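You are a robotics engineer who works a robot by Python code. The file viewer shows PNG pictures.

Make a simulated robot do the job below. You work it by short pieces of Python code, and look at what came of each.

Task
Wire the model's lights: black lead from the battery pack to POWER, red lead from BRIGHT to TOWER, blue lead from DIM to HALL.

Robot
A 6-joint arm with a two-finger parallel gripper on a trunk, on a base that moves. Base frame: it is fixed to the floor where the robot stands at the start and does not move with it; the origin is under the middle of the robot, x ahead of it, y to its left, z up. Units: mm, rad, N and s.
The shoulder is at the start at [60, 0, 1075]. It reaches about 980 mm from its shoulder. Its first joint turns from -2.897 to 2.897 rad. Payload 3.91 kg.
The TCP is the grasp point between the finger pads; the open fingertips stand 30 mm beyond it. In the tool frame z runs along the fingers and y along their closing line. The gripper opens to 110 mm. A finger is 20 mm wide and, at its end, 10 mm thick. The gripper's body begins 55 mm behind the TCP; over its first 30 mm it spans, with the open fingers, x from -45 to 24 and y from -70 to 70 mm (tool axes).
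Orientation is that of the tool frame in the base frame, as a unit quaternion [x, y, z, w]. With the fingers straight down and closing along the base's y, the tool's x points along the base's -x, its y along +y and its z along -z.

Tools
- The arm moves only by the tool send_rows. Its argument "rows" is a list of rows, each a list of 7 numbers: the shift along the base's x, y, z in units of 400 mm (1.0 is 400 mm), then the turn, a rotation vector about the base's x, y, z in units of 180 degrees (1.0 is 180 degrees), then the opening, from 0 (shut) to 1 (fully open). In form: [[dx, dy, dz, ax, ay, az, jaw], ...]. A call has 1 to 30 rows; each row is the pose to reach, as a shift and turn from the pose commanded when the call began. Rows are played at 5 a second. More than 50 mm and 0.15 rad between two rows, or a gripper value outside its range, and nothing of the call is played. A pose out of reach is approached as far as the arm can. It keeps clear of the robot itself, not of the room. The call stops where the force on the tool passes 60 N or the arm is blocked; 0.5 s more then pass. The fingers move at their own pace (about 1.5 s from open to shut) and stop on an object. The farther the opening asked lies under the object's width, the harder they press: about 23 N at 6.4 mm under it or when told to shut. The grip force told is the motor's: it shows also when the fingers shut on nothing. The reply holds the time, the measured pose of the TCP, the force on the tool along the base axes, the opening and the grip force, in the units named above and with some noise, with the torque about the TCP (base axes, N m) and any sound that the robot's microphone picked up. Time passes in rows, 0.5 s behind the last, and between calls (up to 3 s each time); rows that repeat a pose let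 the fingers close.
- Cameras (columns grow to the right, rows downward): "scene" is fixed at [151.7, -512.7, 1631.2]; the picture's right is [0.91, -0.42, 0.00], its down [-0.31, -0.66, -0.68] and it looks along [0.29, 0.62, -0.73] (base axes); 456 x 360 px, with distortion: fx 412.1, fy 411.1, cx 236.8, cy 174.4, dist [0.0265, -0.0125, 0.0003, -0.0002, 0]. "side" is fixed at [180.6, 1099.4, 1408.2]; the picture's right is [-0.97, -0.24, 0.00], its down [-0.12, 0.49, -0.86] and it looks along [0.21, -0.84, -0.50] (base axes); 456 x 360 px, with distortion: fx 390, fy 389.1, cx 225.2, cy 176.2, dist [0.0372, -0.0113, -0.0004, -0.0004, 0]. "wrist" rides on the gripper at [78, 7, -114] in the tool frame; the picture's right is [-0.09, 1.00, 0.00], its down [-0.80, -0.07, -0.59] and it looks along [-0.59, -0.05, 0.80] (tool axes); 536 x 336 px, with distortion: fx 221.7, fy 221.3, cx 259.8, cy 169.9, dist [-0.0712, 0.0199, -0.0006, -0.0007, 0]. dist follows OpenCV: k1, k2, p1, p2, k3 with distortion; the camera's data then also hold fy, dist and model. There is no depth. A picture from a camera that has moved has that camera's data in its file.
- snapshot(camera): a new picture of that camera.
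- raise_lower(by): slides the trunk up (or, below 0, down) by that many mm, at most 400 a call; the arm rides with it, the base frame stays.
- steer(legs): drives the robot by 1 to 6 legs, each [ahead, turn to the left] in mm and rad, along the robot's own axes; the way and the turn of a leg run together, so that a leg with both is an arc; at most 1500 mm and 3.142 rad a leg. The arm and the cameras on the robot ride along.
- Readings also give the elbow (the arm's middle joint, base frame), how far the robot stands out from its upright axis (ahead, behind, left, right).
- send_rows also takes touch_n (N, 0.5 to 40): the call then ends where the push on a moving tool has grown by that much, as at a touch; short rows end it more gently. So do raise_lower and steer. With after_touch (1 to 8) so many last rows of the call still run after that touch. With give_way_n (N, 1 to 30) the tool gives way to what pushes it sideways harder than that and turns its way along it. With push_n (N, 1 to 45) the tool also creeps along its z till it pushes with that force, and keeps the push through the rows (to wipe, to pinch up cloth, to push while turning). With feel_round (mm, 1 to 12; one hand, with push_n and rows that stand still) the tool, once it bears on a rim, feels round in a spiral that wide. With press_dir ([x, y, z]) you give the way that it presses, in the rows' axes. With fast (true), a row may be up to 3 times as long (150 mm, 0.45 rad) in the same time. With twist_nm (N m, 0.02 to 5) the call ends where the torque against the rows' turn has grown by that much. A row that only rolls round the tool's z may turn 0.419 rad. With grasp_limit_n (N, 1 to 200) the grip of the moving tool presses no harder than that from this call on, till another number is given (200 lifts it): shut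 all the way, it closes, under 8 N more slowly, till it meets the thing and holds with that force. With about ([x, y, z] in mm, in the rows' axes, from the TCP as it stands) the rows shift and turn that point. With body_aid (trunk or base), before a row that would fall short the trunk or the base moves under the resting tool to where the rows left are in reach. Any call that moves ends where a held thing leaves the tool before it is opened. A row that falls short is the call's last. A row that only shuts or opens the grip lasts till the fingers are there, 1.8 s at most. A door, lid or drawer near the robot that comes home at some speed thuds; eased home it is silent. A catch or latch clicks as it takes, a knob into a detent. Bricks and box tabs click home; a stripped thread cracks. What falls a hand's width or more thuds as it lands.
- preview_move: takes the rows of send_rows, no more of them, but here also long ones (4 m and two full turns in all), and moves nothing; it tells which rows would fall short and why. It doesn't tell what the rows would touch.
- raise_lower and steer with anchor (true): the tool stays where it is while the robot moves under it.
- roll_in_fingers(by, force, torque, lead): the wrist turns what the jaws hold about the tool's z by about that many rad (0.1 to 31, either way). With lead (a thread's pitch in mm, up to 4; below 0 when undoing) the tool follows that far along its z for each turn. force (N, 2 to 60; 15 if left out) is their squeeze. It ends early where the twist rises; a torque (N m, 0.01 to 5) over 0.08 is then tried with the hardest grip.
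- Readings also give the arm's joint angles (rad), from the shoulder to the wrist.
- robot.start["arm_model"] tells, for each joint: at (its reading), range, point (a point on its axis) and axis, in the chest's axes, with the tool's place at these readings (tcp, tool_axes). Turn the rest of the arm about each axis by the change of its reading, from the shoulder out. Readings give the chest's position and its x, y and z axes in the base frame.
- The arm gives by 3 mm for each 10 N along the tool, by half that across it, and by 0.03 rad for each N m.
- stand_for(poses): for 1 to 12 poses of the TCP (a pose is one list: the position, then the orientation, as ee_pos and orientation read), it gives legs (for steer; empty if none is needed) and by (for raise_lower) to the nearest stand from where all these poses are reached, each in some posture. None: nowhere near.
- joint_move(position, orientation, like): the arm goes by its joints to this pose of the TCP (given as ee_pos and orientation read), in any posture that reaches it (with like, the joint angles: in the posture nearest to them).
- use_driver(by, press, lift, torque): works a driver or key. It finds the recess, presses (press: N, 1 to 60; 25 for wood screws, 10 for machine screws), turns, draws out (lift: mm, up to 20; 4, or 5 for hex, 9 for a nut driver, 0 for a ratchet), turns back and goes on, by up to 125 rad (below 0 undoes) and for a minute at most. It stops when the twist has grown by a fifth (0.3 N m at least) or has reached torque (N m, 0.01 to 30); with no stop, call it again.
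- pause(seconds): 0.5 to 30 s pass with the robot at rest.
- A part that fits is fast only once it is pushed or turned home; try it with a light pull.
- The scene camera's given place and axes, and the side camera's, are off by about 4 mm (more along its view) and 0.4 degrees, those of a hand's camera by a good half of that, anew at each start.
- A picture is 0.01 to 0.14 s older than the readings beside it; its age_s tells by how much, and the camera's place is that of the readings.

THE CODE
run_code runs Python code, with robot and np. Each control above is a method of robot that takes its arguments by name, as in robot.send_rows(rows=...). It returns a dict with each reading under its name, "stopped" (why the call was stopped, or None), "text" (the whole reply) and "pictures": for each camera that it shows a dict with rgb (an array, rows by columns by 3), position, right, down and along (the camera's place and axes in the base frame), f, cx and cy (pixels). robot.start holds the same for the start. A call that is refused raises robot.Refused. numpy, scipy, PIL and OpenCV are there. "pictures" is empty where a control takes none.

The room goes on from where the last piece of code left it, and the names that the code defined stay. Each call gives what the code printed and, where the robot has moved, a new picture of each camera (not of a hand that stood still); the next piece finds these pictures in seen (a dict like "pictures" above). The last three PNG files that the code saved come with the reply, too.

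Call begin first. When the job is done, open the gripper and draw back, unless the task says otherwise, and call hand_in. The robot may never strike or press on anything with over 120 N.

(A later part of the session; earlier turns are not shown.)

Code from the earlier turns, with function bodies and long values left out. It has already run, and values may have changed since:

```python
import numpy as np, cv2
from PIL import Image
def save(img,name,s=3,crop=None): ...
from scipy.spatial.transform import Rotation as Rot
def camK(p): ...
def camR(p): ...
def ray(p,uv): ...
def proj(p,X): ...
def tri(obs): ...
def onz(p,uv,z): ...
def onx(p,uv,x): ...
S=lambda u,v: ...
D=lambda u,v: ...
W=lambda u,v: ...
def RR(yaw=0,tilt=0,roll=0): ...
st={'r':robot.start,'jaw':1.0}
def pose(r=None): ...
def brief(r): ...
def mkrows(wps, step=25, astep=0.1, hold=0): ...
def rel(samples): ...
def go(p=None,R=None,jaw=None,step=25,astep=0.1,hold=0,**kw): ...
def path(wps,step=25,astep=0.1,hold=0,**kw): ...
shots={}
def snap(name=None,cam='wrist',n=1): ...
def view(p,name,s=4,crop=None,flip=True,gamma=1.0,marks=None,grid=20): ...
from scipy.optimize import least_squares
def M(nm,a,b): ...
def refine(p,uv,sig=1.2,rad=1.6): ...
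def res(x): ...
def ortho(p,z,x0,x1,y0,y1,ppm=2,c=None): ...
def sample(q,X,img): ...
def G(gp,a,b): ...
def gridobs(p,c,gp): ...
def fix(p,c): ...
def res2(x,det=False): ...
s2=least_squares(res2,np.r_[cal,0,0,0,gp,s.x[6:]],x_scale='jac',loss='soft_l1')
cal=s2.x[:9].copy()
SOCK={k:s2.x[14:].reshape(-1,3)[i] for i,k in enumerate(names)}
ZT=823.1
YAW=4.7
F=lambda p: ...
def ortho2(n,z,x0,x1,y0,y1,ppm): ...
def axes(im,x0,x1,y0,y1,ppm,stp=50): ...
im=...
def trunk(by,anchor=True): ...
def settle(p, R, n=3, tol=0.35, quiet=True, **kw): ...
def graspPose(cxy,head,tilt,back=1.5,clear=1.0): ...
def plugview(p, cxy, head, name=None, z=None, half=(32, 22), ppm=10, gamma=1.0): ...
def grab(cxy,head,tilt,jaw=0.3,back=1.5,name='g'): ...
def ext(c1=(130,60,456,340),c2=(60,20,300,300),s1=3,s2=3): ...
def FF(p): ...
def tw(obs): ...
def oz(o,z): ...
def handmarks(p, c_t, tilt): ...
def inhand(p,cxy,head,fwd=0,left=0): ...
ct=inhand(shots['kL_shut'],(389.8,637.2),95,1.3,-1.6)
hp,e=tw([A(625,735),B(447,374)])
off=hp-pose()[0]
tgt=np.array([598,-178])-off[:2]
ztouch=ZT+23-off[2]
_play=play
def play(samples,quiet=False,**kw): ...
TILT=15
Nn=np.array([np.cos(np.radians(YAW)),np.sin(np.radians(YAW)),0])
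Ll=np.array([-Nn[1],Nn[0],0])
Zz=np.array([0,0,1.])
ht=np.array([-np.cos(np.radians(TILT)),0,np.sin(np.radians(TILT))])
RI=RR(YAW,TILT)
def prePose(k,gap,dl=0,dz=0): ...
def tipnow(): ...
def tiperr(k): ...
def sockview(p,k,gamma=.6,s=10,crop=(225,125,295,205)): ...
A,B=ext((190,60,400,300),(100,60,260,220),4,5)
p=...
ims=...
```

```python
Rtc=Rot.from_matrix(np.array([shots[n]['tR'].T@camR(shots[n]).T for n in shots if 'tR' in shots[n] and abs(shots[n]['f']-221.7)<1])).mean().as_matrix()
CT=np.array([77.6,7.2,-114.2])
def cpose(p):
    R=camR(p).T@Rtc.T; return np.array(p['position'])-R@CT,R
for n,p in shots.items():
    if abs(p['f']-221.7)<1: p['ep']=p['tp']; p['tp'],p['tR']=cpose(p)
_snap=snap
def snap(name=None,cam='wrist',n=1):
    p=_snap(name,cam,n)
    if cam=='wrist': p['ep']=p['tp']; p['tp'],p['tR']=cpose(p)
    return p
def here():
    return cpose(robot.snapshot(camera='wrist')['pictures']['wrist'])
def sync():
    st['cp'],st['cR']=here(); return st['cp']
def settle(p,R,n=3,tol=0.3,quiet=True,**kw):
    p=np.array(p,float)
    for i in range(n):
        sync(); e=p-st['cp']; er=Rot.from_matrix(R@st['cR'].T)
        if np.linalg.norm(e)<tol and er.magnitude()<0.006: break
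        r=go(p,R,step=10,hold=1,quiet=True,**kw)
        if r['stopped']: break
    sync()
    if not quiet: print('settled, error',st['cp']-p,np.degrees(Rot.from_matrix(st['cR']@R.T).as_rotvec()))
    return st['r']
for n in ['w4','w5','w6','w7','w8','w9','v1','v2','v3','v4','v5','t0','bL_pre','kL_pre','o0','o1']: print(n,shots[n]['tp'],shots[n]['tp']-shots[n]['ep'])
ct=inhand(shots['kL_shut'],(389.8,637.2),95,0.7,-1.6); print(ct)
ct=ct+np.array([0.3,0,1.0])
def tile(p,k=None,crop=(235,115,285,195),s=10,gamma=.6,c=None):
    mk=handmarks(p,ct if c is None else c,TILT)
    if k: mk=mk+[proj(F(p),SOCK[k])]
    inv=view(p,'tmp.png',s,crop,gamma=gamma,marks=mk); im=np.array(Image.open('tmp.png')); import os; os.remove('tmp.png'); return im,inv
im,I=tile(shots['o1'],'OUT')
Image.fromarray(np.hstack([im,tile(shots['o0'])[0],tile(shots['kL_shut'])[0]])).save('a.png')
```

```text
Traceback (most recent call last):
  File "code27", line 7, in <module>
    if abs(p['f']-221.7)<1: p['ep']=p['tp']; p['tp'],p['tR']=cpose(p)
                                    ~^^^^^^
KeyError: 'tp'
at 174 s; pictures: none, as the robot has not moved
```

```python
for n,p in shots.items():
    if abs(p['f']-221.7)<1:
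        if 'ep' not in p: p['ep']=p.get('tp')
        p['tp'],p['tR']=cpose(p)
_snap=snap
def snap(name=None,cam='wrist',n=1):
    p=_snap(name,cam,n)
    if cam=='wrist': p['ep']=p['tp']; p['tp'],p['tR']=cpose(p)
    return p
def here():
    return cpose(robot.snapshot(camera='wrist')['pictures']['wrist'])
def sync():
    st['cp'],st['cR']=here(); return st['cp']
def settle(p,R,n=3,tol=0.3,quiet=True,**kw):
    p=np.array(p,float)
    for i in range(n):
        sync(); e=p-st['cp']; er=Rot.from_matrix(R@st['cR'].T)
        if np.linalg.norm(e)<tol and er.magnitude()<0.006: break
        r=go(p,R,step=10,hold=1,quiet=True,**kw)
        if r['stopped']: break
    sync()
    if not quiet: print('settled, error',st['cp']-p,np.degrees(Rot.from_matrix(st['cR']@R.T).as_rotvec()))
    return st['r']
for n in ['w4','w5','w6','w7','w8','w9','v1','v2','v3','v4','v5','t0','bL_pre','kL_pre','o0','o1']: print(n,shots[n]['tp'],shots[n]['tp']-shots[n]['ep'])
ct=inhand(shots['kL_shut'],(389.8,637.2),95,0.7,-1.6); print(ct)
ct=ct+np.array([0.3,0,1.0])
def tile(p,k=None,crop=(235,115,285,195),s=10,gamma=.6,c=None):
    mk=handmarks(p,ct if c is None else c,TILT)
    if k: mk=mk+[proj(F(p),SOCK[k])]
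    inv=view(p,'tmp.png',s,crop,gamma=gamma,marks=mk); im=np.array(Image.open('tmp.png')); import os; os.remove('tmp.png'); return im,inv
im,I=tile(shots['o1'],'OUT')
Image.fromarray(np.hstack([im,tile(shots['o0'])[0],tile(shots['kL_shut'])[0]])).save('a.png')
```

```text
w4 [610.17 -18.34 929.39] [ 0.47  0.76 -1.41]
w5 [600.17 -38.73 938.34] [ 0.37  0.07 -1.96]
w6 [599.69   1.71 968.38] [ 0.09  1.21 -0.22]
w7 [601.15  21.33 909.08] [ 0.85  1.83 -0.22]
w8 [ 589.86 -107.15  897.18] [ 1.26  1.25 -0.62]
w9 [ 520.74   -0.6  1018.8 ] [-0.16  0.6  -0.9 ]
v1 [ 540.    213.97 1030.07] [-0.1   1.47 -0.13]
v2 [ 520.51  403.62 1028.98] [ 0.01  1.92 -1.02]
v3 [400.16 580.07 998.09] [ 1.36 -0.83 -0.61]
v4 [ 399.4   260.83 1000.  ] [0.9  0.83 0.5 ]
v5 [ 399.58  -61.51 1000.55] [ 0.48  0.39 -0.45]
t0 [531.91  22.28 866.09] [ 0.71  1.48 -1.11]
bL_pre [582.73 334.01 852.82] [ 1.23  0.31 -0.48]
kL_pre [391.4  628.7  855.53] [1.2  1.4  2.13]
o0 [608.16 212.43 924.28] [1.36 1.73 0.88]
o1 [605.25 211.77 886.86] [-0.75 -0.73  0.36]
[-2.26 -0.76 26.99]
at 174 s; pictures: a.png
```

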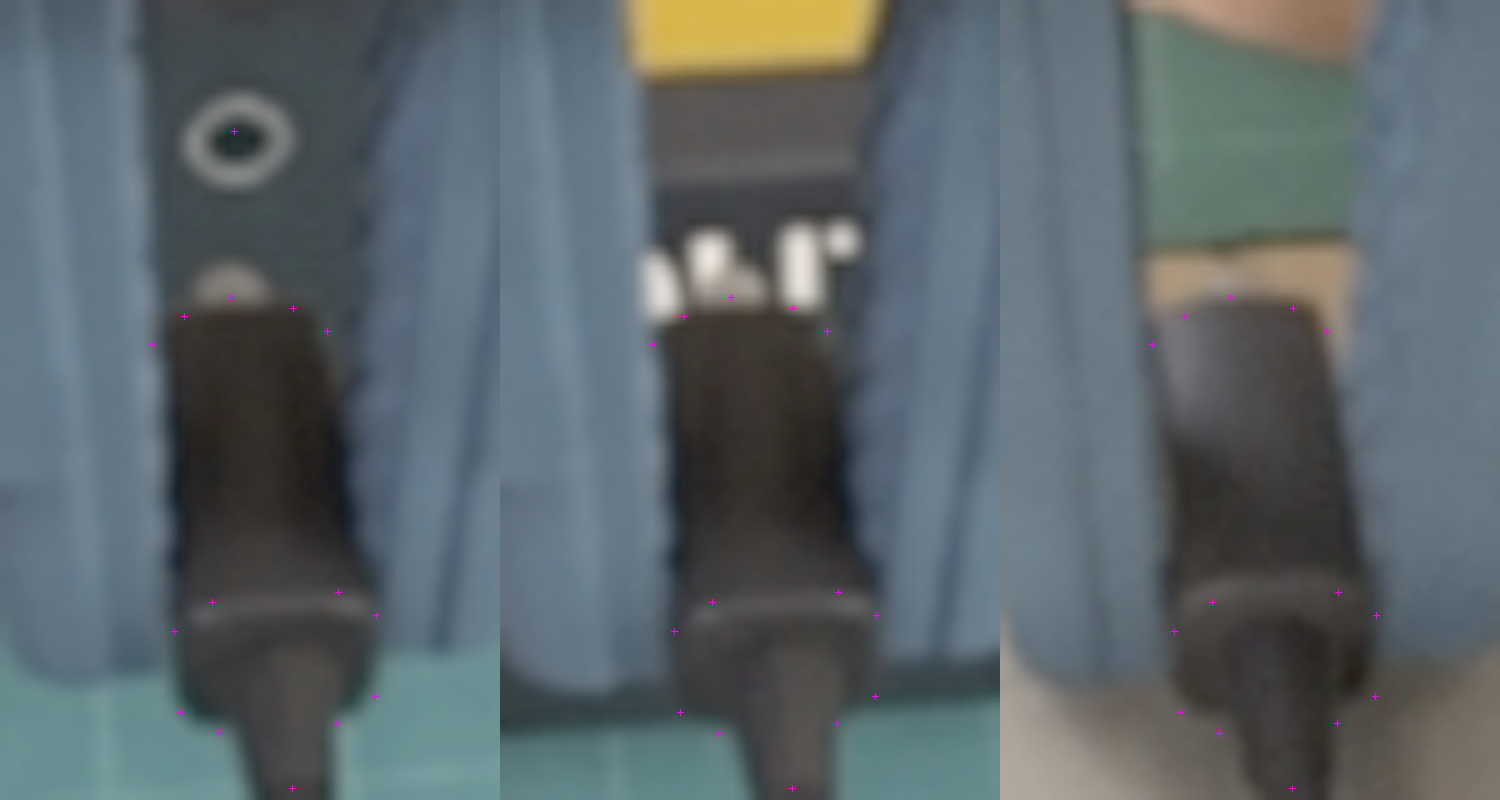

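```python
def updsock(k,o,wz=0.6):
    q=F(o[0]); org,v=ray(q,o[1]); a=org+v*((SOCK[k]-org)@Nn)/(v@Nn); b=onz(q,o[1],863.2)
    new=wz*b+(1-wz)*a; print(k,'old',SOCK[k],'on face',a,'on z',b,'new',new); SOCK[k]=new
updsock('OUT',I(238,140))
def tipnow():
    p,R=here(); return p+R@(ct+23.5*ht)
sync(); r=go(prePose('OUT',4),RI,step=3,hold=1,touch_n=2.5); settle(prePose('OUT',4),RI,quiet=False); print(tiperr('OUT'))
p1=snap('o3',n=2)
r=go(prePose('OUT',-6),RI,step=0.7,touch_n=2.5); print(tiperr('OUT'))
r=robot.pause(seconds=.8); st['r']=r; brief(r); sync(); print(tiperr('OUT'))
p2=snap('o4',n=2)
Image.fromarray(np.hstack([tile(p1,'OUT')[0],tile(p2,'OUT')[0]])).save('a.png')
```

```text
OUT old [656.01 213.05 863.22] on face [656.03 212.76 862.23] on z [654.7  212.75 863.2 ] new [655.23 212.75 862.81]
t 175.0 pos [618.3 209.3 888.4] F [0.6, 0.2, 0.1] M [-0.01, -0.01, 0.01] w 13.2 gf 22.7 stop None q [-0.38, 0.57, 0.0, 1.74, -0.13, 0.59, 0.4]
   > joints allow a turn about the tool's z of: [2.618, -3.316]
settled, error [-1.3  -0.01 -0.28] [ 0.07  0.07 -0.27]
[-5.33 -0.03 -0.32]
t 180.3 pos [625.6 209.4 890. ] F [-1.1, 0.4, -1.9] M [0.01, 0.06, 0.02] w 13.1 gf 22.8 stop stopped in row 14: the force on the tool changed by as much as was asked; the commanded pose now lies on the row's line, as far along as the tool got q [-0.38, 0.58, 0.0, 1.72, -0.13, 0.6, 0.4]
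   > joints allow a turn about the tool's z of: [2.618, -3.316]
   > stopped in row 14: the force on the tool changed by as much as was asked; the commanded pose now lies on the row's line, as far along as the tool got
[ 2.98 -0.43 -0.12]
t 181.1 pos [625.6 209.4 890.2] F [-1.2, -0.5, -0.8] M [-0.02, 0.02, -0.01] w 13.1 gf 23.2 stop None q [-0.38, 0.58, 0.0, 1.72, -0.13, 0.6, 0.4]
   > mean force: [-1.2, -0.04, -0.65]
[ 2.88 -0.4   0.08]
at 181 s; pictures: scene, wrist, side, a.png
```

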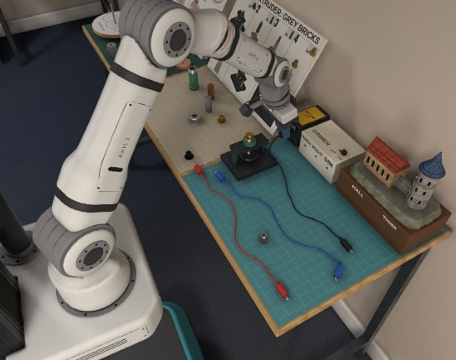

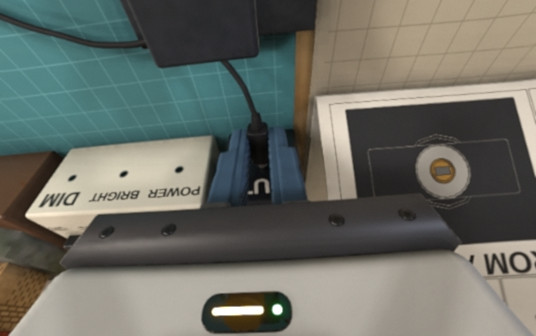

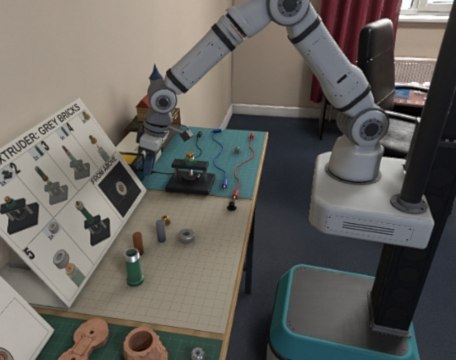

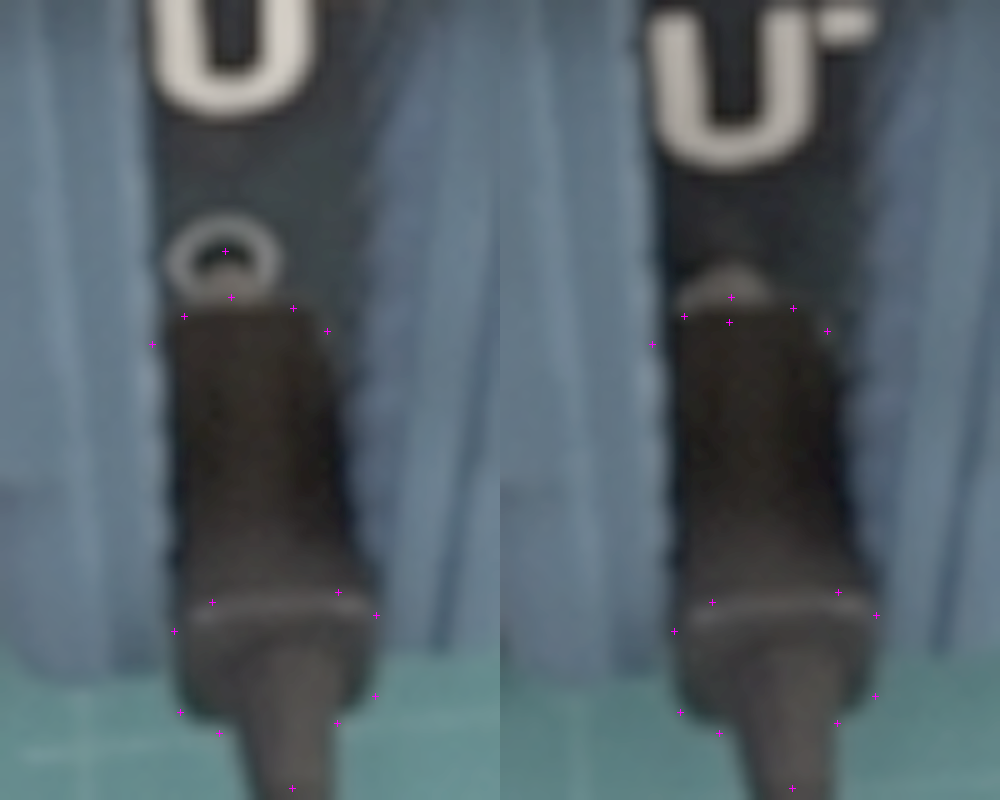

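```python
def faceview(p,k,half=(14,24),ppm=14,gamma=.6,dn=0):
    a=half[1]-np.arange(int(2*half[1]*ppm))/ppm; b=half[0]-np.arange(int(2*half[0]*ppm))/ppm
    AA,BB=np.meshgrid(a,b,indexing='ij'); X=SOCK[k]+dn*Nn+AA[...,None]*Zz+BB[...,None]*Ll
    im,_,_=sample(F(p),X,p['rgb']); im=np.ascontiguousarray((255*(im/255.)**gamma).astype(np.uint8))
    for z in range(-20,25,5):
        for y in (-5,0,5): cv2.drawMarker(im,(int((half[0]-y)*ppm),int((half[1]-z)*ppm)),(255,0,255) if (z,y)==(0,0) else (255,255,0),cv2.MARKER_CROSS,5,1)
    return im
Image.fromarray(np.hstack([faceview(shots[n],'OUT') for n in['w7','o1','o3','o4']])).save('a.png')
for n in ['o1','o2','o3','o4']:
    p=shots[n]; print(n,p['tp'],[np.array(refine(p,proj(F(p),SOCK[k]),1.8,3))-proj(F(p),SOCK[k]) for k in('POWER','BRIGHT','DIM')])
```

```text
o1 [605.25 211.77 886.86] [array([ 0.05, -0.65]), array([ 0.48, -0.37]), array([ 0.16, -0.68])]
o2 [605.31 211.87 887.04] [array([ 0.1 , -0.51]), array([ 0.54, -0.25]), array([ 0.15, -0.58])]
o3 [617.35 210.5  889.06] [array([ 0.39, -1.57]), array([ 1.24, -1.59]), array([ 1.18, -2.01])]
o4 [625.59 210.75 889.48] [array([ 0.82, -0.14]), array([1.43, 0.19]), array([ 1.6 , -0.31])]
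at 181 s; pictures: a.png
```

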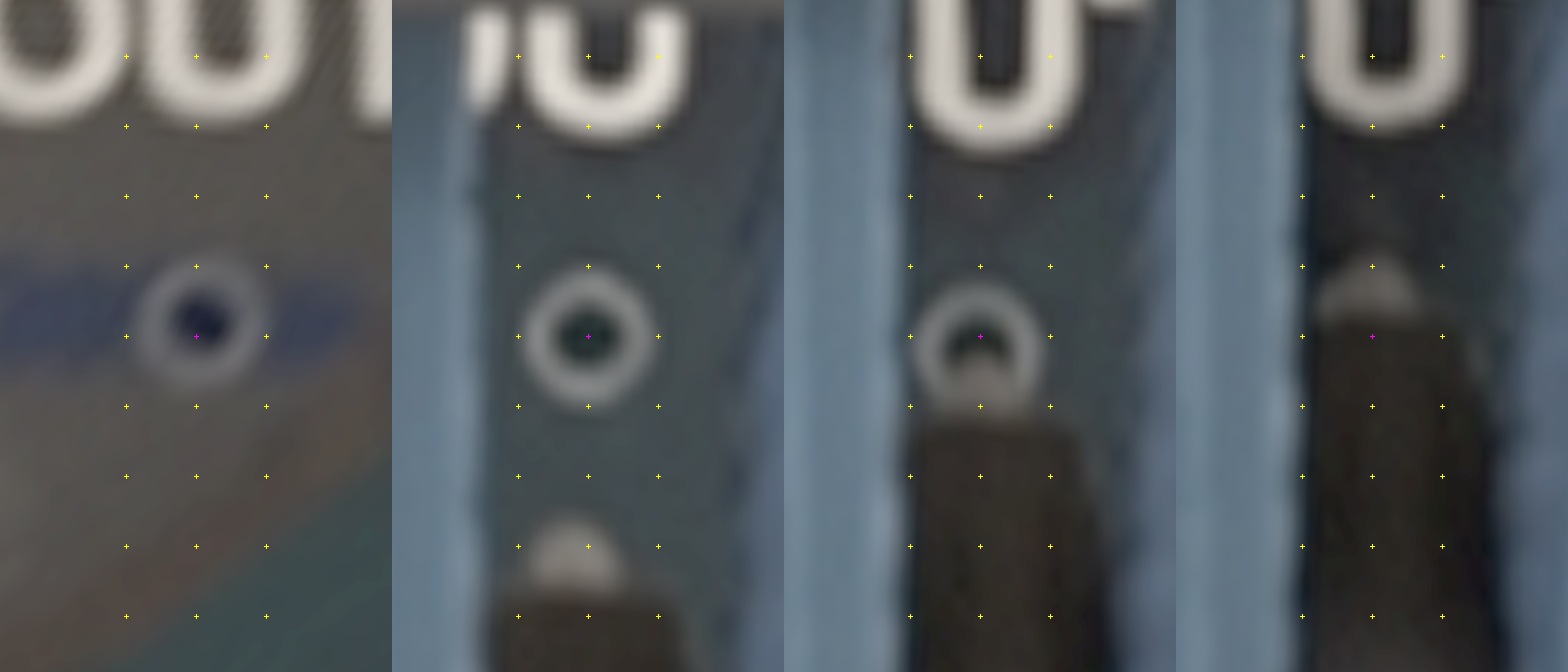

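```python
def still(sec=.8):
    r=robot.pause(seconds=sec); st['r']=r
    f=[l for l in r['text'].split('\n') if l.startswith('mean force')][0]; f=np.array(eval(f.split(':')[1]))
    return np.array([f@Nn,f@Ll,f[2]])
p0=st['cp'].copy()
r=go(p0-3*Nn,step=1.5,quiet=True); r=go(p0-3*Nn-2.1*Zz+0.4*Ll,step=1.5,hold=1,quiet=True); print('free',still(),tiperr('OUT'))
p1=snap('o5',n=2)
r=go(st['cp']+9*Nn,step=0.6,touch_n=3); print(still(),tiperr('OUT')); sync()
p2=snap('o6',n=2)
Image.fromarray(np.hstack([faceview(shots[n],'OUT') for n in['o1','o5','o6']])).save('a.png')
```

```text
free [ 0.03 -0.11  0.05] [ 0.35  0.73 -1.33]
t 185.6 pos [627.3 211.6 887.4] F [1.1, 2.4, -1.5] M [0.03, 0.04, 0.08] w 13.2 gf 23.3 stop stopped in row 10: the force on the tool changed by as much as was asked; the commanded pose now lies on the row's line, as far along as the tool got q [-0.38, 0.59, 0.0, 1.72, -0.13, 0.59, 0.4]
   > joints allow a turn about the tool's z of: [2.618, -3.316]
   > stopped in row 10: the force on the tool changed by as much as was asked; the commanded pose now lies on the row's line, as far along as the tool got
[ 0.83  2.47 -2.21] [ 4.54  1.85 -3.44]
at 186 s; pictures: scene, wrist, side, a.png
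```

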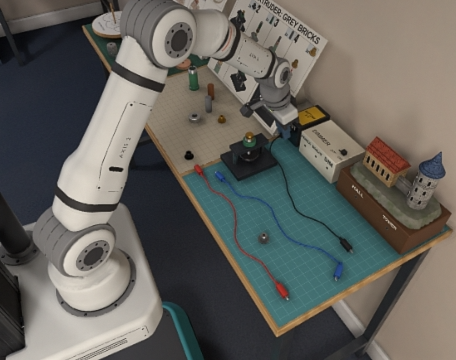

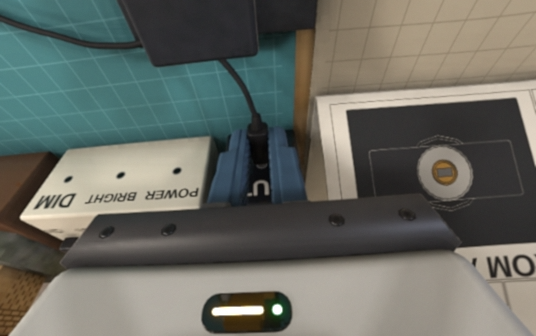

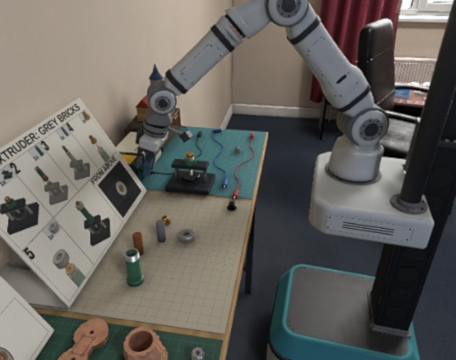

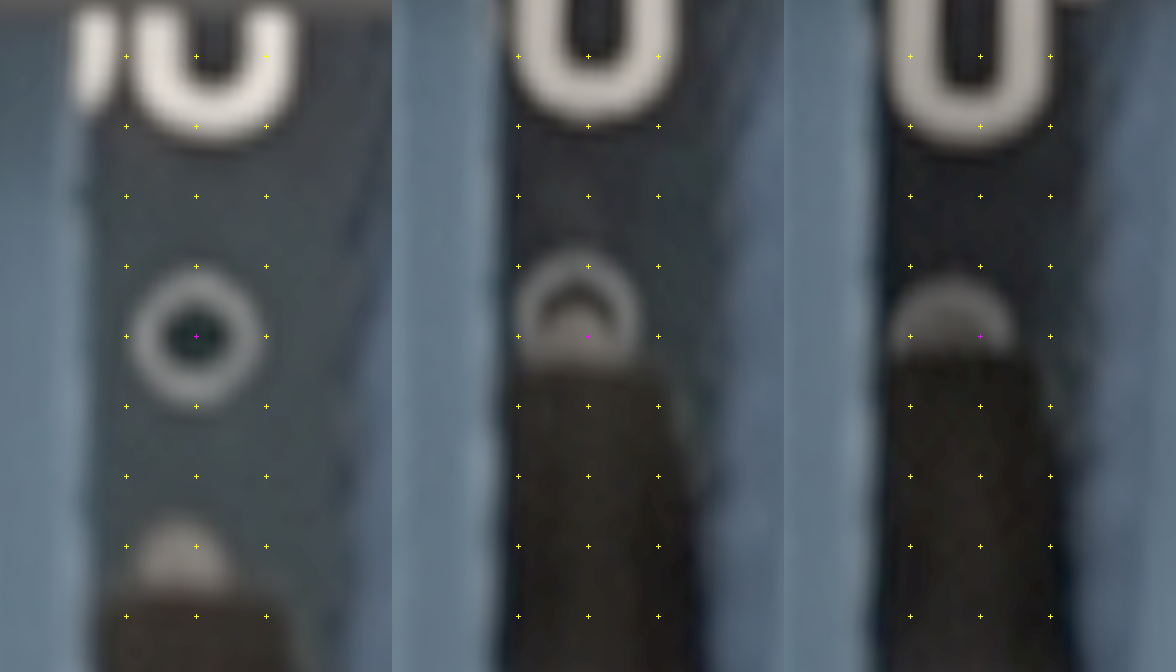

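```python
def push(k,n,stepmm=1.5,fmax=14):
    f=still(.6)
    for i in range(n):
        d=stepmm*Nn+np.clip(0.15*f[1],-.6,.6)*Ll+np.clip(0.22*f[2],-.7,.7)*Zz
        r=go(st['cp']+d,step=0.5,hold=3,quiet=True,touch_n=12)
        l=[l for l in r['text'].split('\n') if l.startswith('mean force')]
        if l: f=np.array(eval(l[0].split(':')[1])); f=np.array([f@Nn,f@Ll,f[2]])
        else: f=still(.6)
        extra=[l for l in r['text'].split('\n') if 'sound' in l or 'click' in l or 'heard' in l]
        print(i,'f',f,'tip',tiperr(k),'ee',r['ee_pos'],r['grip_width'],extra)
        if -f[0]>fmax or r['stopped']: break
push('OUT',6,fmax=9)
p2=snap('o7',n=2)
Image.fromarray(np.hstack([faceview(shots[n],'OUT') for n in['o6','o7']])).save('a.png')
Image.fromarray(np.hstack([tile(shots[n],'OUT')[0] for n in['o6','o7']])).save('b.png')
```

```text
0 f [-3.32 -0.33 -1.  ] tip [ 4.07  0.89 -3.18] ee [627.6, 211.7, 887.4] 13.1 []
1 f [-4.99 -0.06  0.66] tip [ 5.78 -0.59 -1.75] ee [627.3, 211.6, 886.6] 13.1 []
2 f [-5.8   0.53  0.24] tip [ 5.88  0.63 -2.9 ] ee [628.3, 211.3, 886.7] 13.1 []
3 f [-8.14 -0.19  0.68] tip [ 6.91  0.44 -2.63] ee [629.3, 211.0, 887.6] 13.1 []
4 f [-10.23   1.41   1.11] tip [ 8.09  0.85 -3.54] ee [630.5, 212.3, 887.9] 13.1 []
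at 195 s; pictures: scene, wrist, side, a.png, b.png
```

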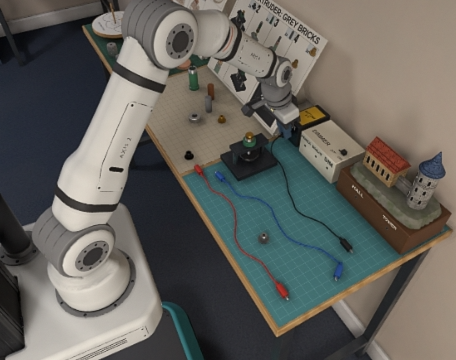

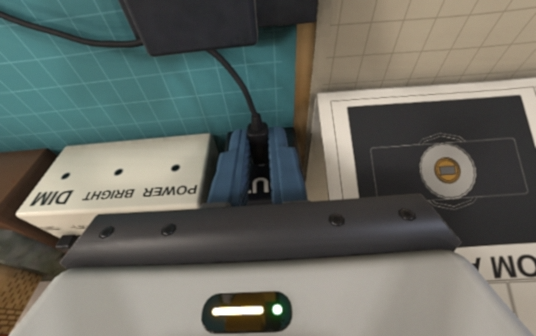

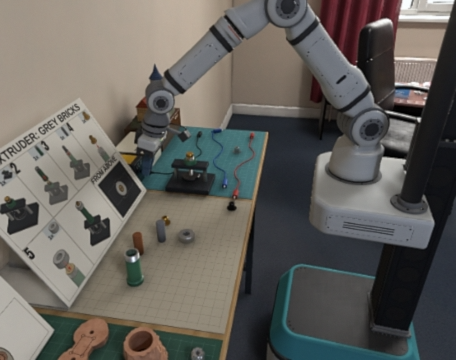

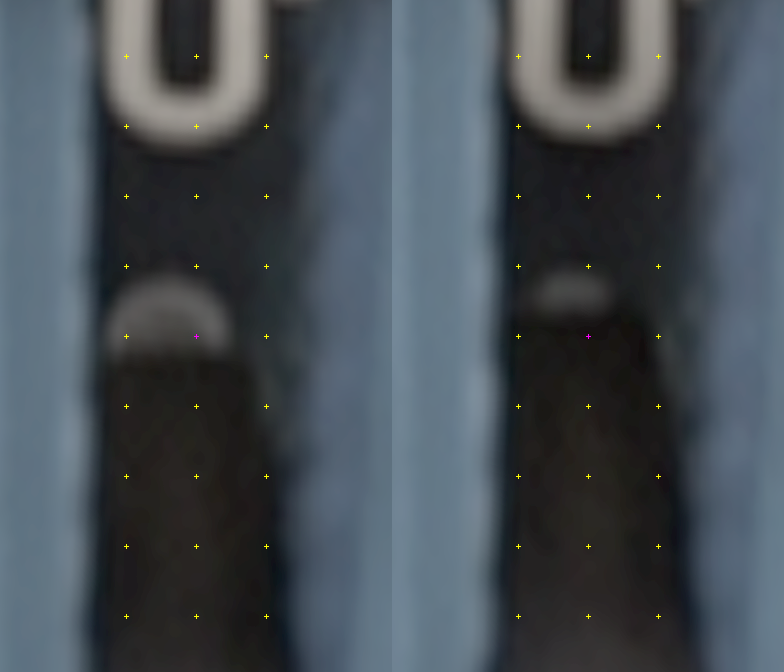

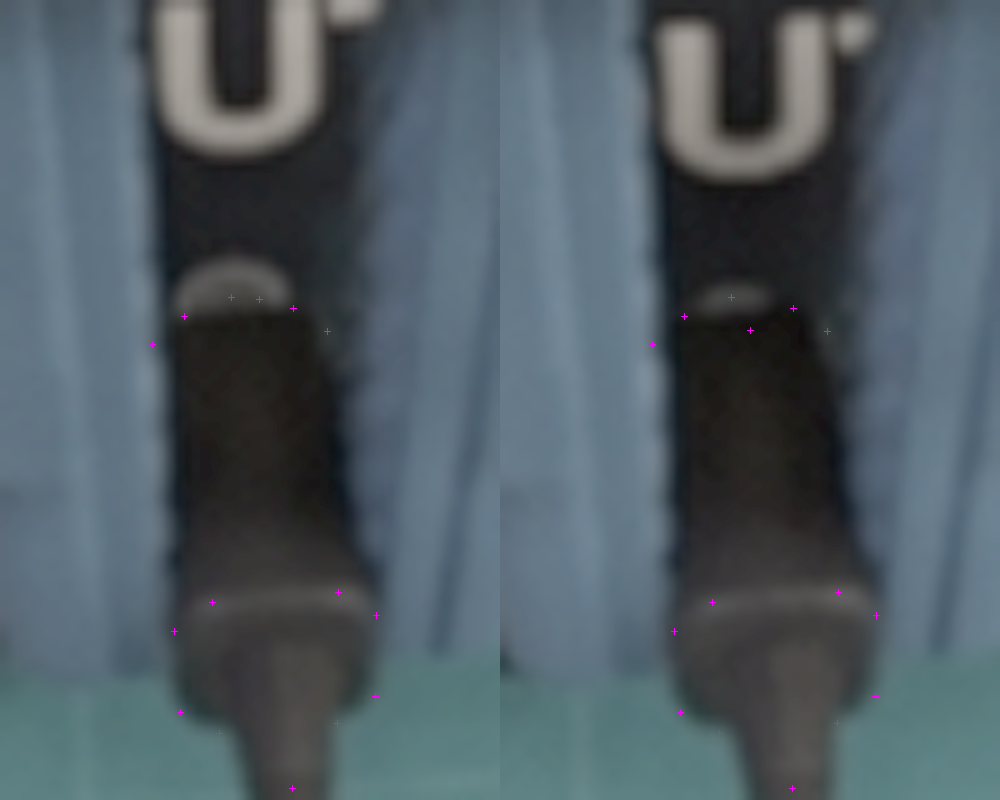

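```python
push('OUT',6,fmax=17)
p2=snap('o8',n=2)
Image.fromarray(np.hstack([faceview(shots[n],'OUT') for n in['o6','o7','o8']])).save('a.png')
Image.fromarray(np.hstack([tile(shots[n],'OUT')[0] for n in['o7','o8']])).save('b.png')
print(st['r']['text'])
```

```text
0 f [-9.24  0.86 -1.09] tip [ 9.45  0.27 -2.92] ee [632.6, 211.1, 887.6] 13.1 []
1 f [-8.92 -0.86 -0.91] tip [11.49 -0.65 -2.32] ee [635.1, 211.7, 887.2] 13.1 ['heard: snap']
2 f [-11.78   0.92   0.66] tip [12.02  0.74 -2.34] ee [635.3, 211.6, 887.3] 13.1 []
3 f [-17.44  -0.47   0.72] tip [11.52 -0.01 -3.43] ee [635.6, 211.8, 887.5] 13.1 []
clock: 202.0
ee_pos: [635.6, 211.8, 887.5]
orientation: [-0.04, 0.992, 0.003, 0.122]
ft_force: [-17.7, -1.8, 1.2]
mean force: [-17.34, -1.9, 0.72]
moment: [-0.02, 0.5, -0.02]
grip_width: 13.1
gripper_force: 23.3
joint angles: [-0.375, 0.613, 0.0, 1.667, -0.122, 0.635, 0.386]
elbow: [305.0, 95.0, 1300.4]
joints allow a turn about the tool's z of: [2.618, -3.316]
trunk travel left (down, up): [-417.0, 193.0]
robot x, y, heading: [1.3, -0.3, 0.0]
stands out: [665.0, 260.0, 268.0, 263.0]
chest position: [-0.9, 0.1, 991.7]
chest axes: [[1.0, 0.0, 0.0015], [0.0, 1.0, 0.0001], [-0.0015, -0.0001, 1.0]]
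at 202 s; pictures: scene, wrist, side, a.png, b.png
```

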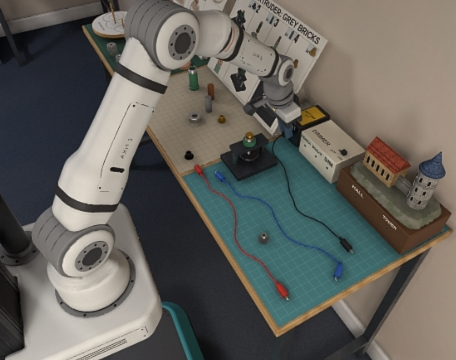

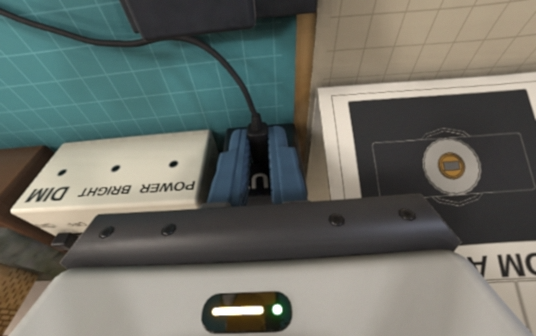

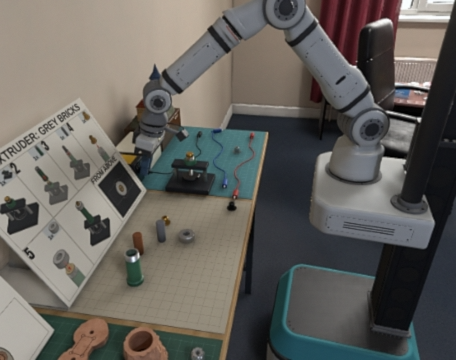

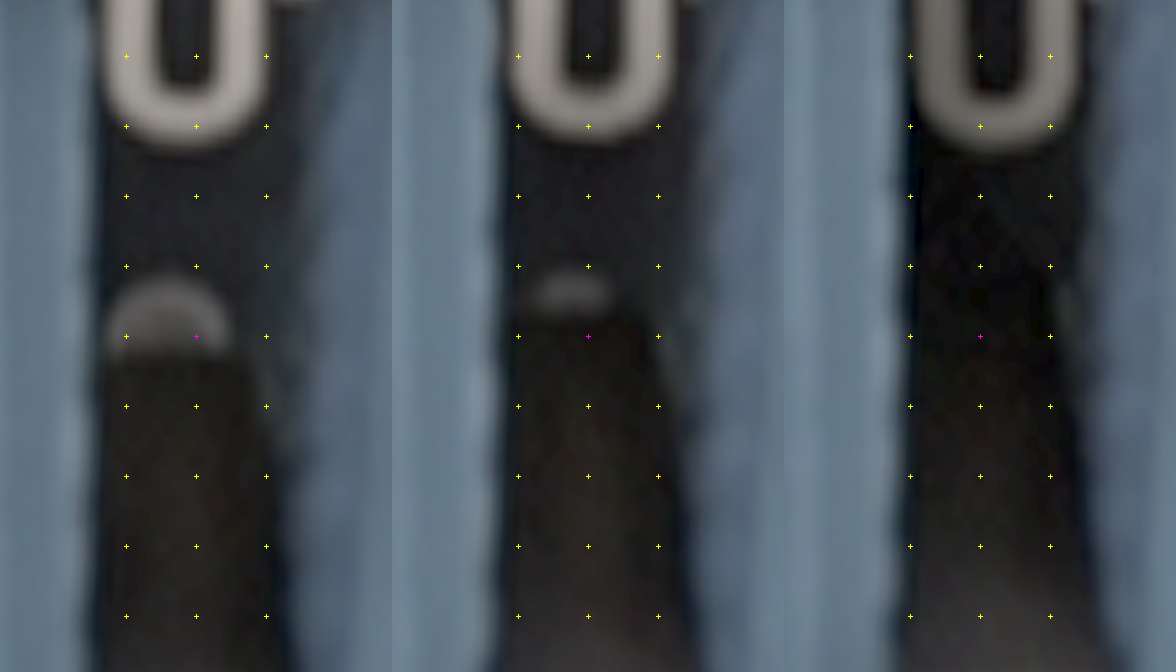

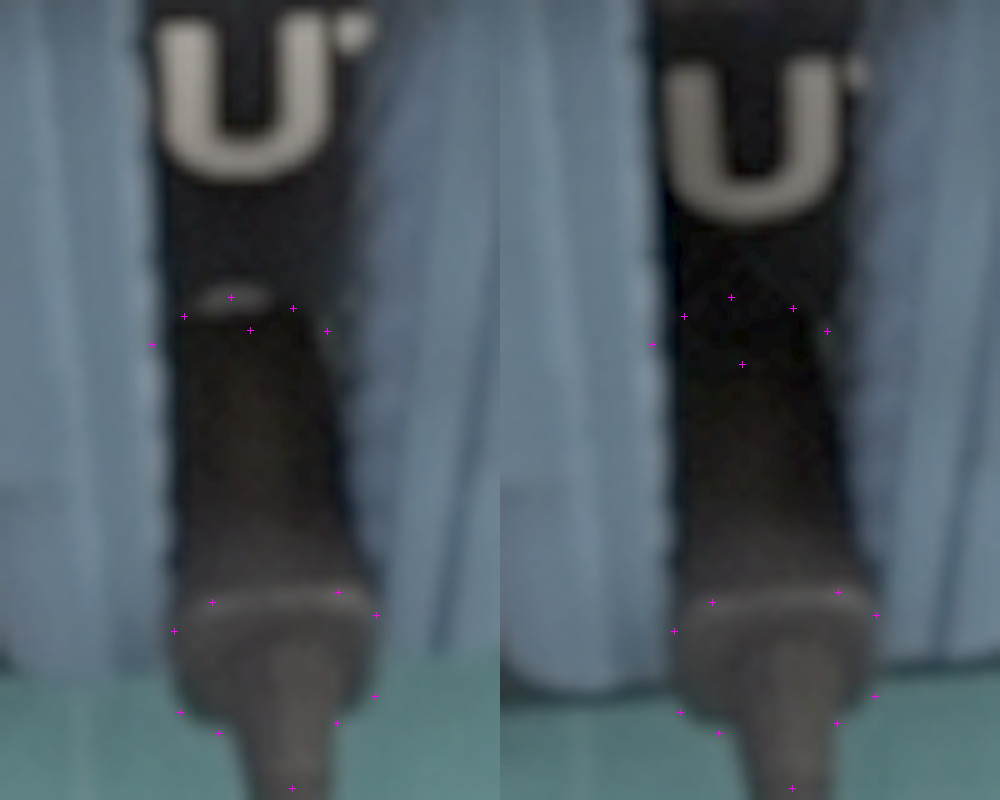

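```python
def adj(target,n=5,tol=.7):
    f=still(.6)
    for i in range(n):
        e=f-np.array([target,0,0])
        if np.abs(e).max()<tol: break
        d=np.clip(0.2*e[0],-2,2)*Nn+np.clip(0.15*e[1],-.6,.6)*Ll+np.clip(0.22*e[2],-.7,.7)*Zz
        r=go(st['cp']+d,step=0.7,hold=3,quiet=True); f=still(.6)
        ex=[l for l in r['text'].split('\n') if 'heard' in l]
        if ex: print(ex)
    return f
def finish(k):
    print('pull',adj(2.5),tiperr(k),st['r']['ee_pos'])
    print('rest',adj(-1.0),tiperr(k),st['r']['ee_pos'])
    snap(k+'_in')
    r=go(None,None,0.24,hold=2)
    snap(k+'_rel',n=2)
    r=go(st['cp']-25*RI[:,2],step=5,quiet=True,touch_n=3)
    if r['stopped']: return
    r=go(st['cp']+45*Zz,step=12,hold=1); sync()
    return snap(k+'_done',n=2)
p=finish('OUT')
Image.fromarray(np.hstack([tile(shots[n],'OUT',crop=(225,115,295,195),gamma=.45)[0] for n in['OUT_in','OUT_rel']])).save('a.png')
```

```text
pull [ 2.26 -1.27 -1.59] [11.    0.16 -1.97] [635.0, 211.7, 887.0]
rest [-0.56 -0.13  0.63] [11.02  0.19 -2.05] [634.9, 211.6, 887.0]
t 220.8 pos [635.4 212.  887.1] F [-0.5, 0.3, 0.1] M [0.01, 0.05, -0.01] w 25.8 gf 0.0 stop None q [-0.38, 0.6, 0.0, 1.69, -0.14, 0.6, 0.4]
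   > mean force: [-0.28, -0.3, 0.43]
   > joints allow a turn about the tool's z of: [2.618, -3.316]
t 223.5 pos [625.6 211.7 957.5] F [0.1, -0.6, 0.1] M [0.0, -0.01, -0.02] w 25.8 gf 0.0 stop None q [-0.38, 0.49, 0.0, 1.66, -0.12, 0.74, 0.38]
   > joints allow a turn about the tool's z of: [2.618, -3.316]
at 224 s; pictures: scene, wrist, side, a.png
```

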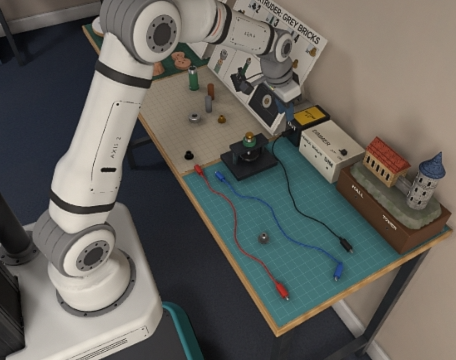

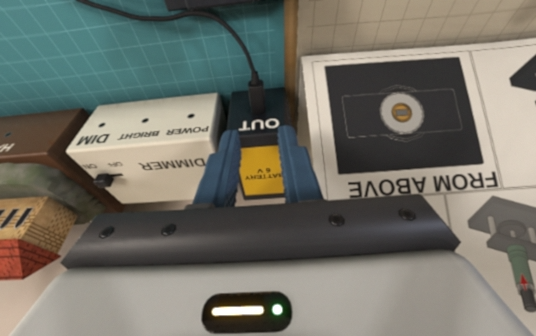

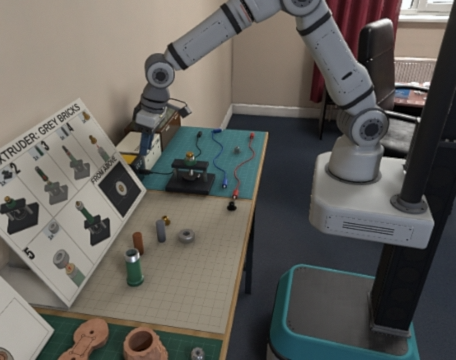

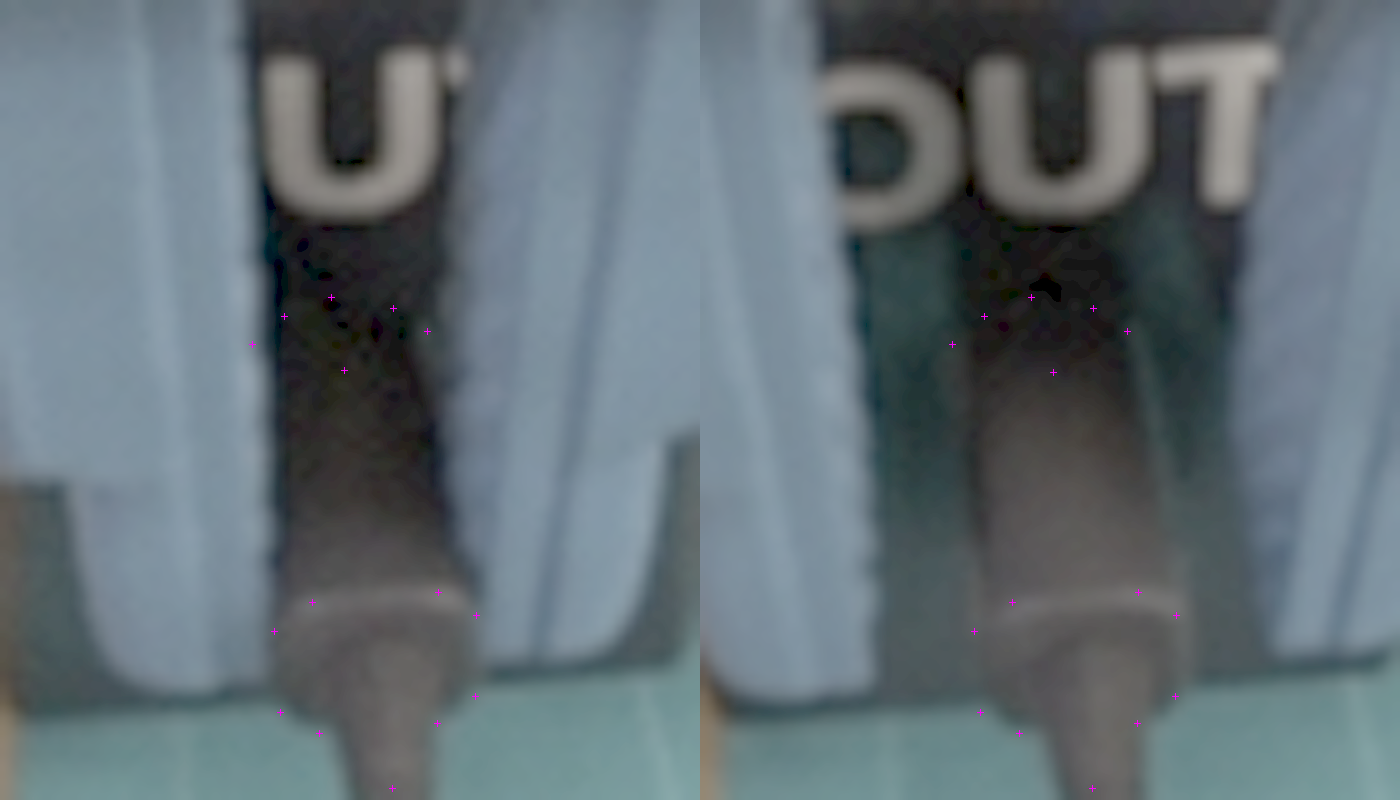

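```python
sc=snap(None,'scene'); A=view(sc,'b.png',5,(280,200,400,310),flip=False)
print(oz((sc,(349.5,248.5)),829.6))
r=path([([590,150,1010],None,0.3),([570,-100,1000],RR(-80,15),None)],step=25,astep=0.12)
c0=oz((sc,(349.5,248.5)),829.6)[:2]
def hover(c0,head,name,dz=55,gamma=.6):
    gp_,gR=graspPose(c0,head,15); sync()
    r=go(gp_+[0,0,dz],gR,step=20,hold=2); p=snap(name,n=2); plugview(p,c0,head,'a.png',half=(40,30),gamma=gamma); return p
p=hover(c0,-80,'k2')
```

```text
[ 596.99 -161.24  829.6 ]
t 227.4 pos [ 570.4 -102.2 1000.7] F [-0.7, 0.5, 0.3] M [-0.01, 0.02, 0.01] w 33.0 gf 0.1 stop None q [0.1, 0.34, 0.0, 1.78, -0.3, 0.98, 1.46]
   > joints allow a turn about the tool's z of: [1.396, -4.363]
t 229.1 pos [ 596.5 -154.2  909.7] F [0.0, -0.1, -0.7] M [0.08, -0.02, 0.01] w 33.0 gf 0.0 stop None q [0.19, 0.52, 0.0, 1.76, -0.35, 0.79, 1.44]
   > mean force: [0.48, -0.22, -0.27]
   > joints allow a turn about the tool's z of: [1.571, -4.363]
at 229 s; pictures: scene, wrist, side, b.png, a.png
```

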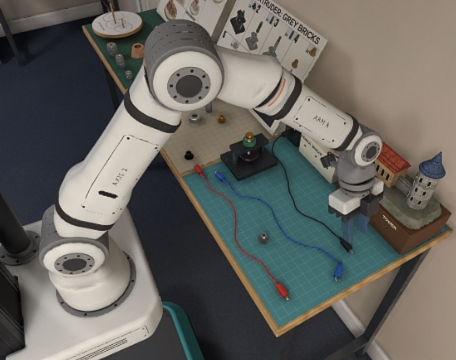

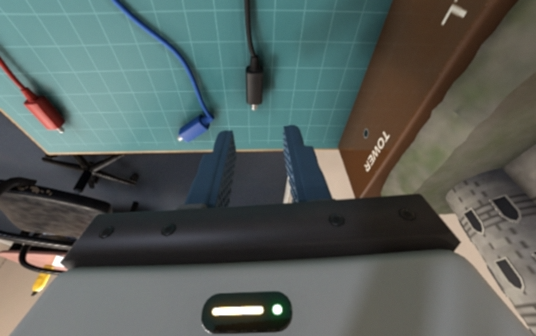

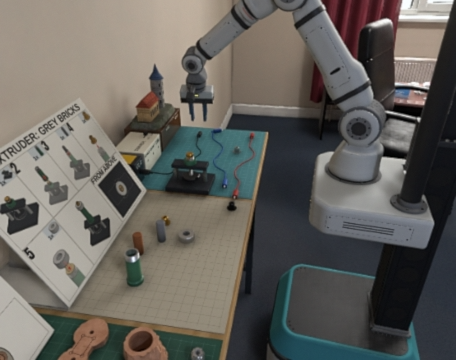

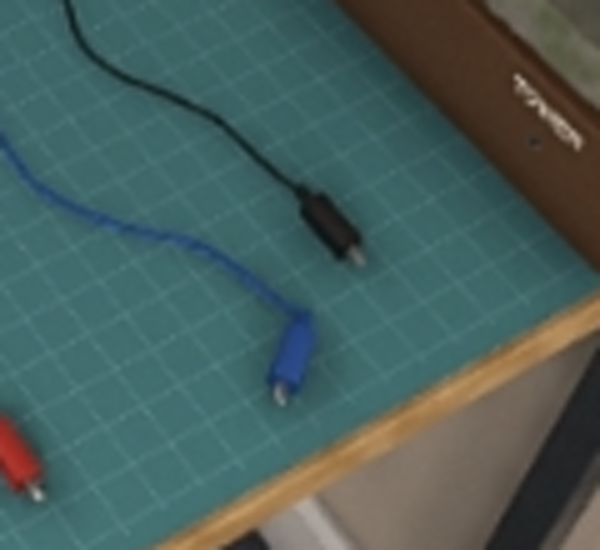

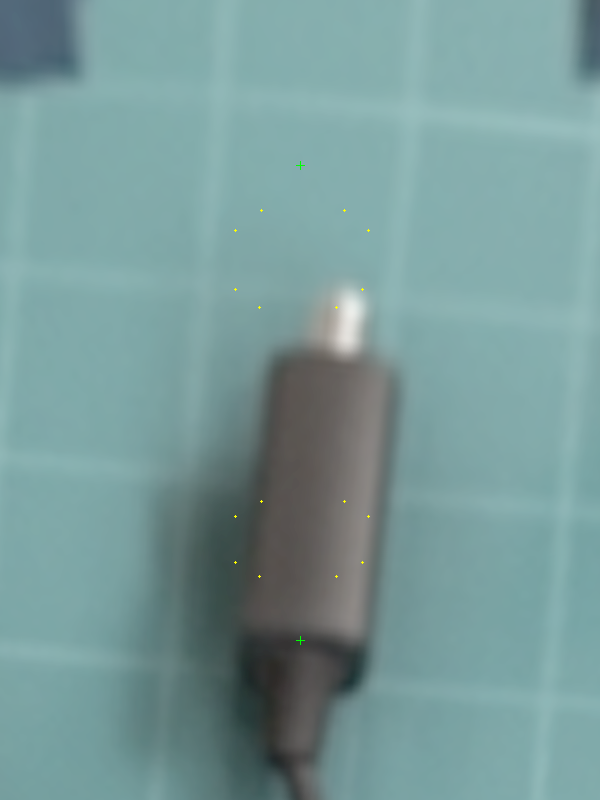

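```python
GP=s2.x[9:14].copy()
def pnp(p,verbose=True):
    if p.get('pnp'): return p
    v=gridobs(p,cal,GP)
    if len(v)<8: print('pnp: too few',len(v)); return p
    X=G(GP,v[:,0],v[:,1]); Rc=camR(p); pos=np.array(p['position'])
    def mk(x):
        q=dict(p); dR=Rot.from_rotvec(x[3:]).as_matrix(); q['position']=pos+x[:3]; q['right'],q['down'],q['along']=Rc@dR.T; return q
    f=lambda x:np.r_[((proj(F(mk(x)),X)-v[:,2:])/.4).ravel(),x[:3]/1.0,x[3:]/.0015]
    ss=least_squares(f,np.zeros(6),x_scale='jac',loss='soft_l1'); p['raw_tp']=p['tp'].copy(); p.update({k:w for k,w in mk(ss.x).items() if k in('position','right','down','along')}); p['pnp']=True
    p['tp'],p['tR']=cpose(p)
    if verbose: print('pnp n',len(v),'shift',p['tp']-p['raw_tp'],'rot',np.degrees(ss.x[3:]),'rms',round(.4*np.sqrt(np.mean(ss.fun[:-6]**2)),2))
    return p
for n in ['o1','o3','o4','o5','o6','o7','o8','OUT_in','OUT_rel','k2']:
    p=pnp(shots[n]); print('   ',n,p['tp'],p['ep'])
def shift(c,head,fwd,left):
    h=np.array([np.cos(np.radians(head)),np.sin(np.radians(head))]); return np.array(c[:2])+fwd*h+left*np.array([-h[1],h[0]])
c1=shift(c0,-80,-13.3,-1.8)
def hover(c0,head,name,dz=55,gamma=.6):
    gp_,gR=graspPose(c0,head,15); sync()
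    r=go(gp_+[0,0,dz],gR,step=20,hold=2); p=pnp(snap(name,n=2)); plugview(p,c0,head,'a.png',half=(40,30),gamma=gamma); return p
p=hover(c1,-86,'k3',30)
```

```text
pnp n 35 shift [ 0.81 -0.38  0.18] rot [ 0.04  0.02 -0.  ] rms 0.1
    o1 [606.05 211.39 887.04] [606.  212.5 886.5]
pnp n 32 shift [ 0.91 -0.51  1.12] rot [-0.02 -0.01 -0.03] rms 0.09
    o3 [618.26 209.99 890.18] [616.8 209.9 890. ]
pnp n 32 shift [-0.1  -0.63  0.39] rot [-0.01  0.   -0.07] rms 0.07
    o4 [625.48 210.12 889.87] [625.6 209.4 890.2]
pnp n 29 shift [-0.5  -1.15  0.02] rot [-0.03  0.    0.  ] rms 0.08
    o5 [622.48 210.56 888.09] [622.9 210.4 886.7]
pnp n 8 shift [ 0.14 -2.48  1.1 ] rot [-0.02 -0.02 -0.01] rms 0.05
    o6 [627.2  210.49 887.06] [627.3 211.5 887.4]
pnp n 22 shift [-0.37 -1.48  1.35] rot [-0.05 -0.    0.01] rms 0.07
    o7 [630.47 210.88 887.4 ] [630.5 212.3 887.9]
pnp n 29 shift [ 0.53 -0.55  1.25] rot [-0.04 -0.01 -0.  ] rms 0.09
    o8 [635.11 211.41 887.72] [635.6 211.8 887.5]
pnp n 29 shift [ 0.85 -0.66  0.31] rot [-0.05 -0.02 -0.01] rms 0.08
    OUT_in [634.37 211.26 887.5 ] [634.9 211.6 887. ]
pnp n 29 shift [ 0.89 -0.58  0.22] rot [-0.05 -0.02 -0.01] rms 0.08
    OUT_rel [634.91 211.94 887.2 ] [635.4 212.  887.1]
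pnp n 61 shift [2.27 0.48 0.92] rot [ 0.01  0.04 -0.05] rms 0.11
    k2 [ 598.26 -152.81  909.77] [ 596.5 -154.2  909.7]
t 230.2 pos [ 592.9 -140.6  885.3] F [0.5, 0.2, -0.1] M [0.02, -0.01, 0.01] w 33.0 gf 0.1 stop None q [0.16, 0.56, 0.0, 1.78, -0.38, 0.78, 1.6]
   > mean force: [-0.15, 0.07, -0.01]
   > joints allow a turn about the tool's z of: [1.396, -4.538]
pnp n 67 shift [ 0.62  1.13 -0.09] rot [ 0.    0.07 -0.05] rms 0.1
at 230 s; pictures: scene, wrist, side, a.png
```

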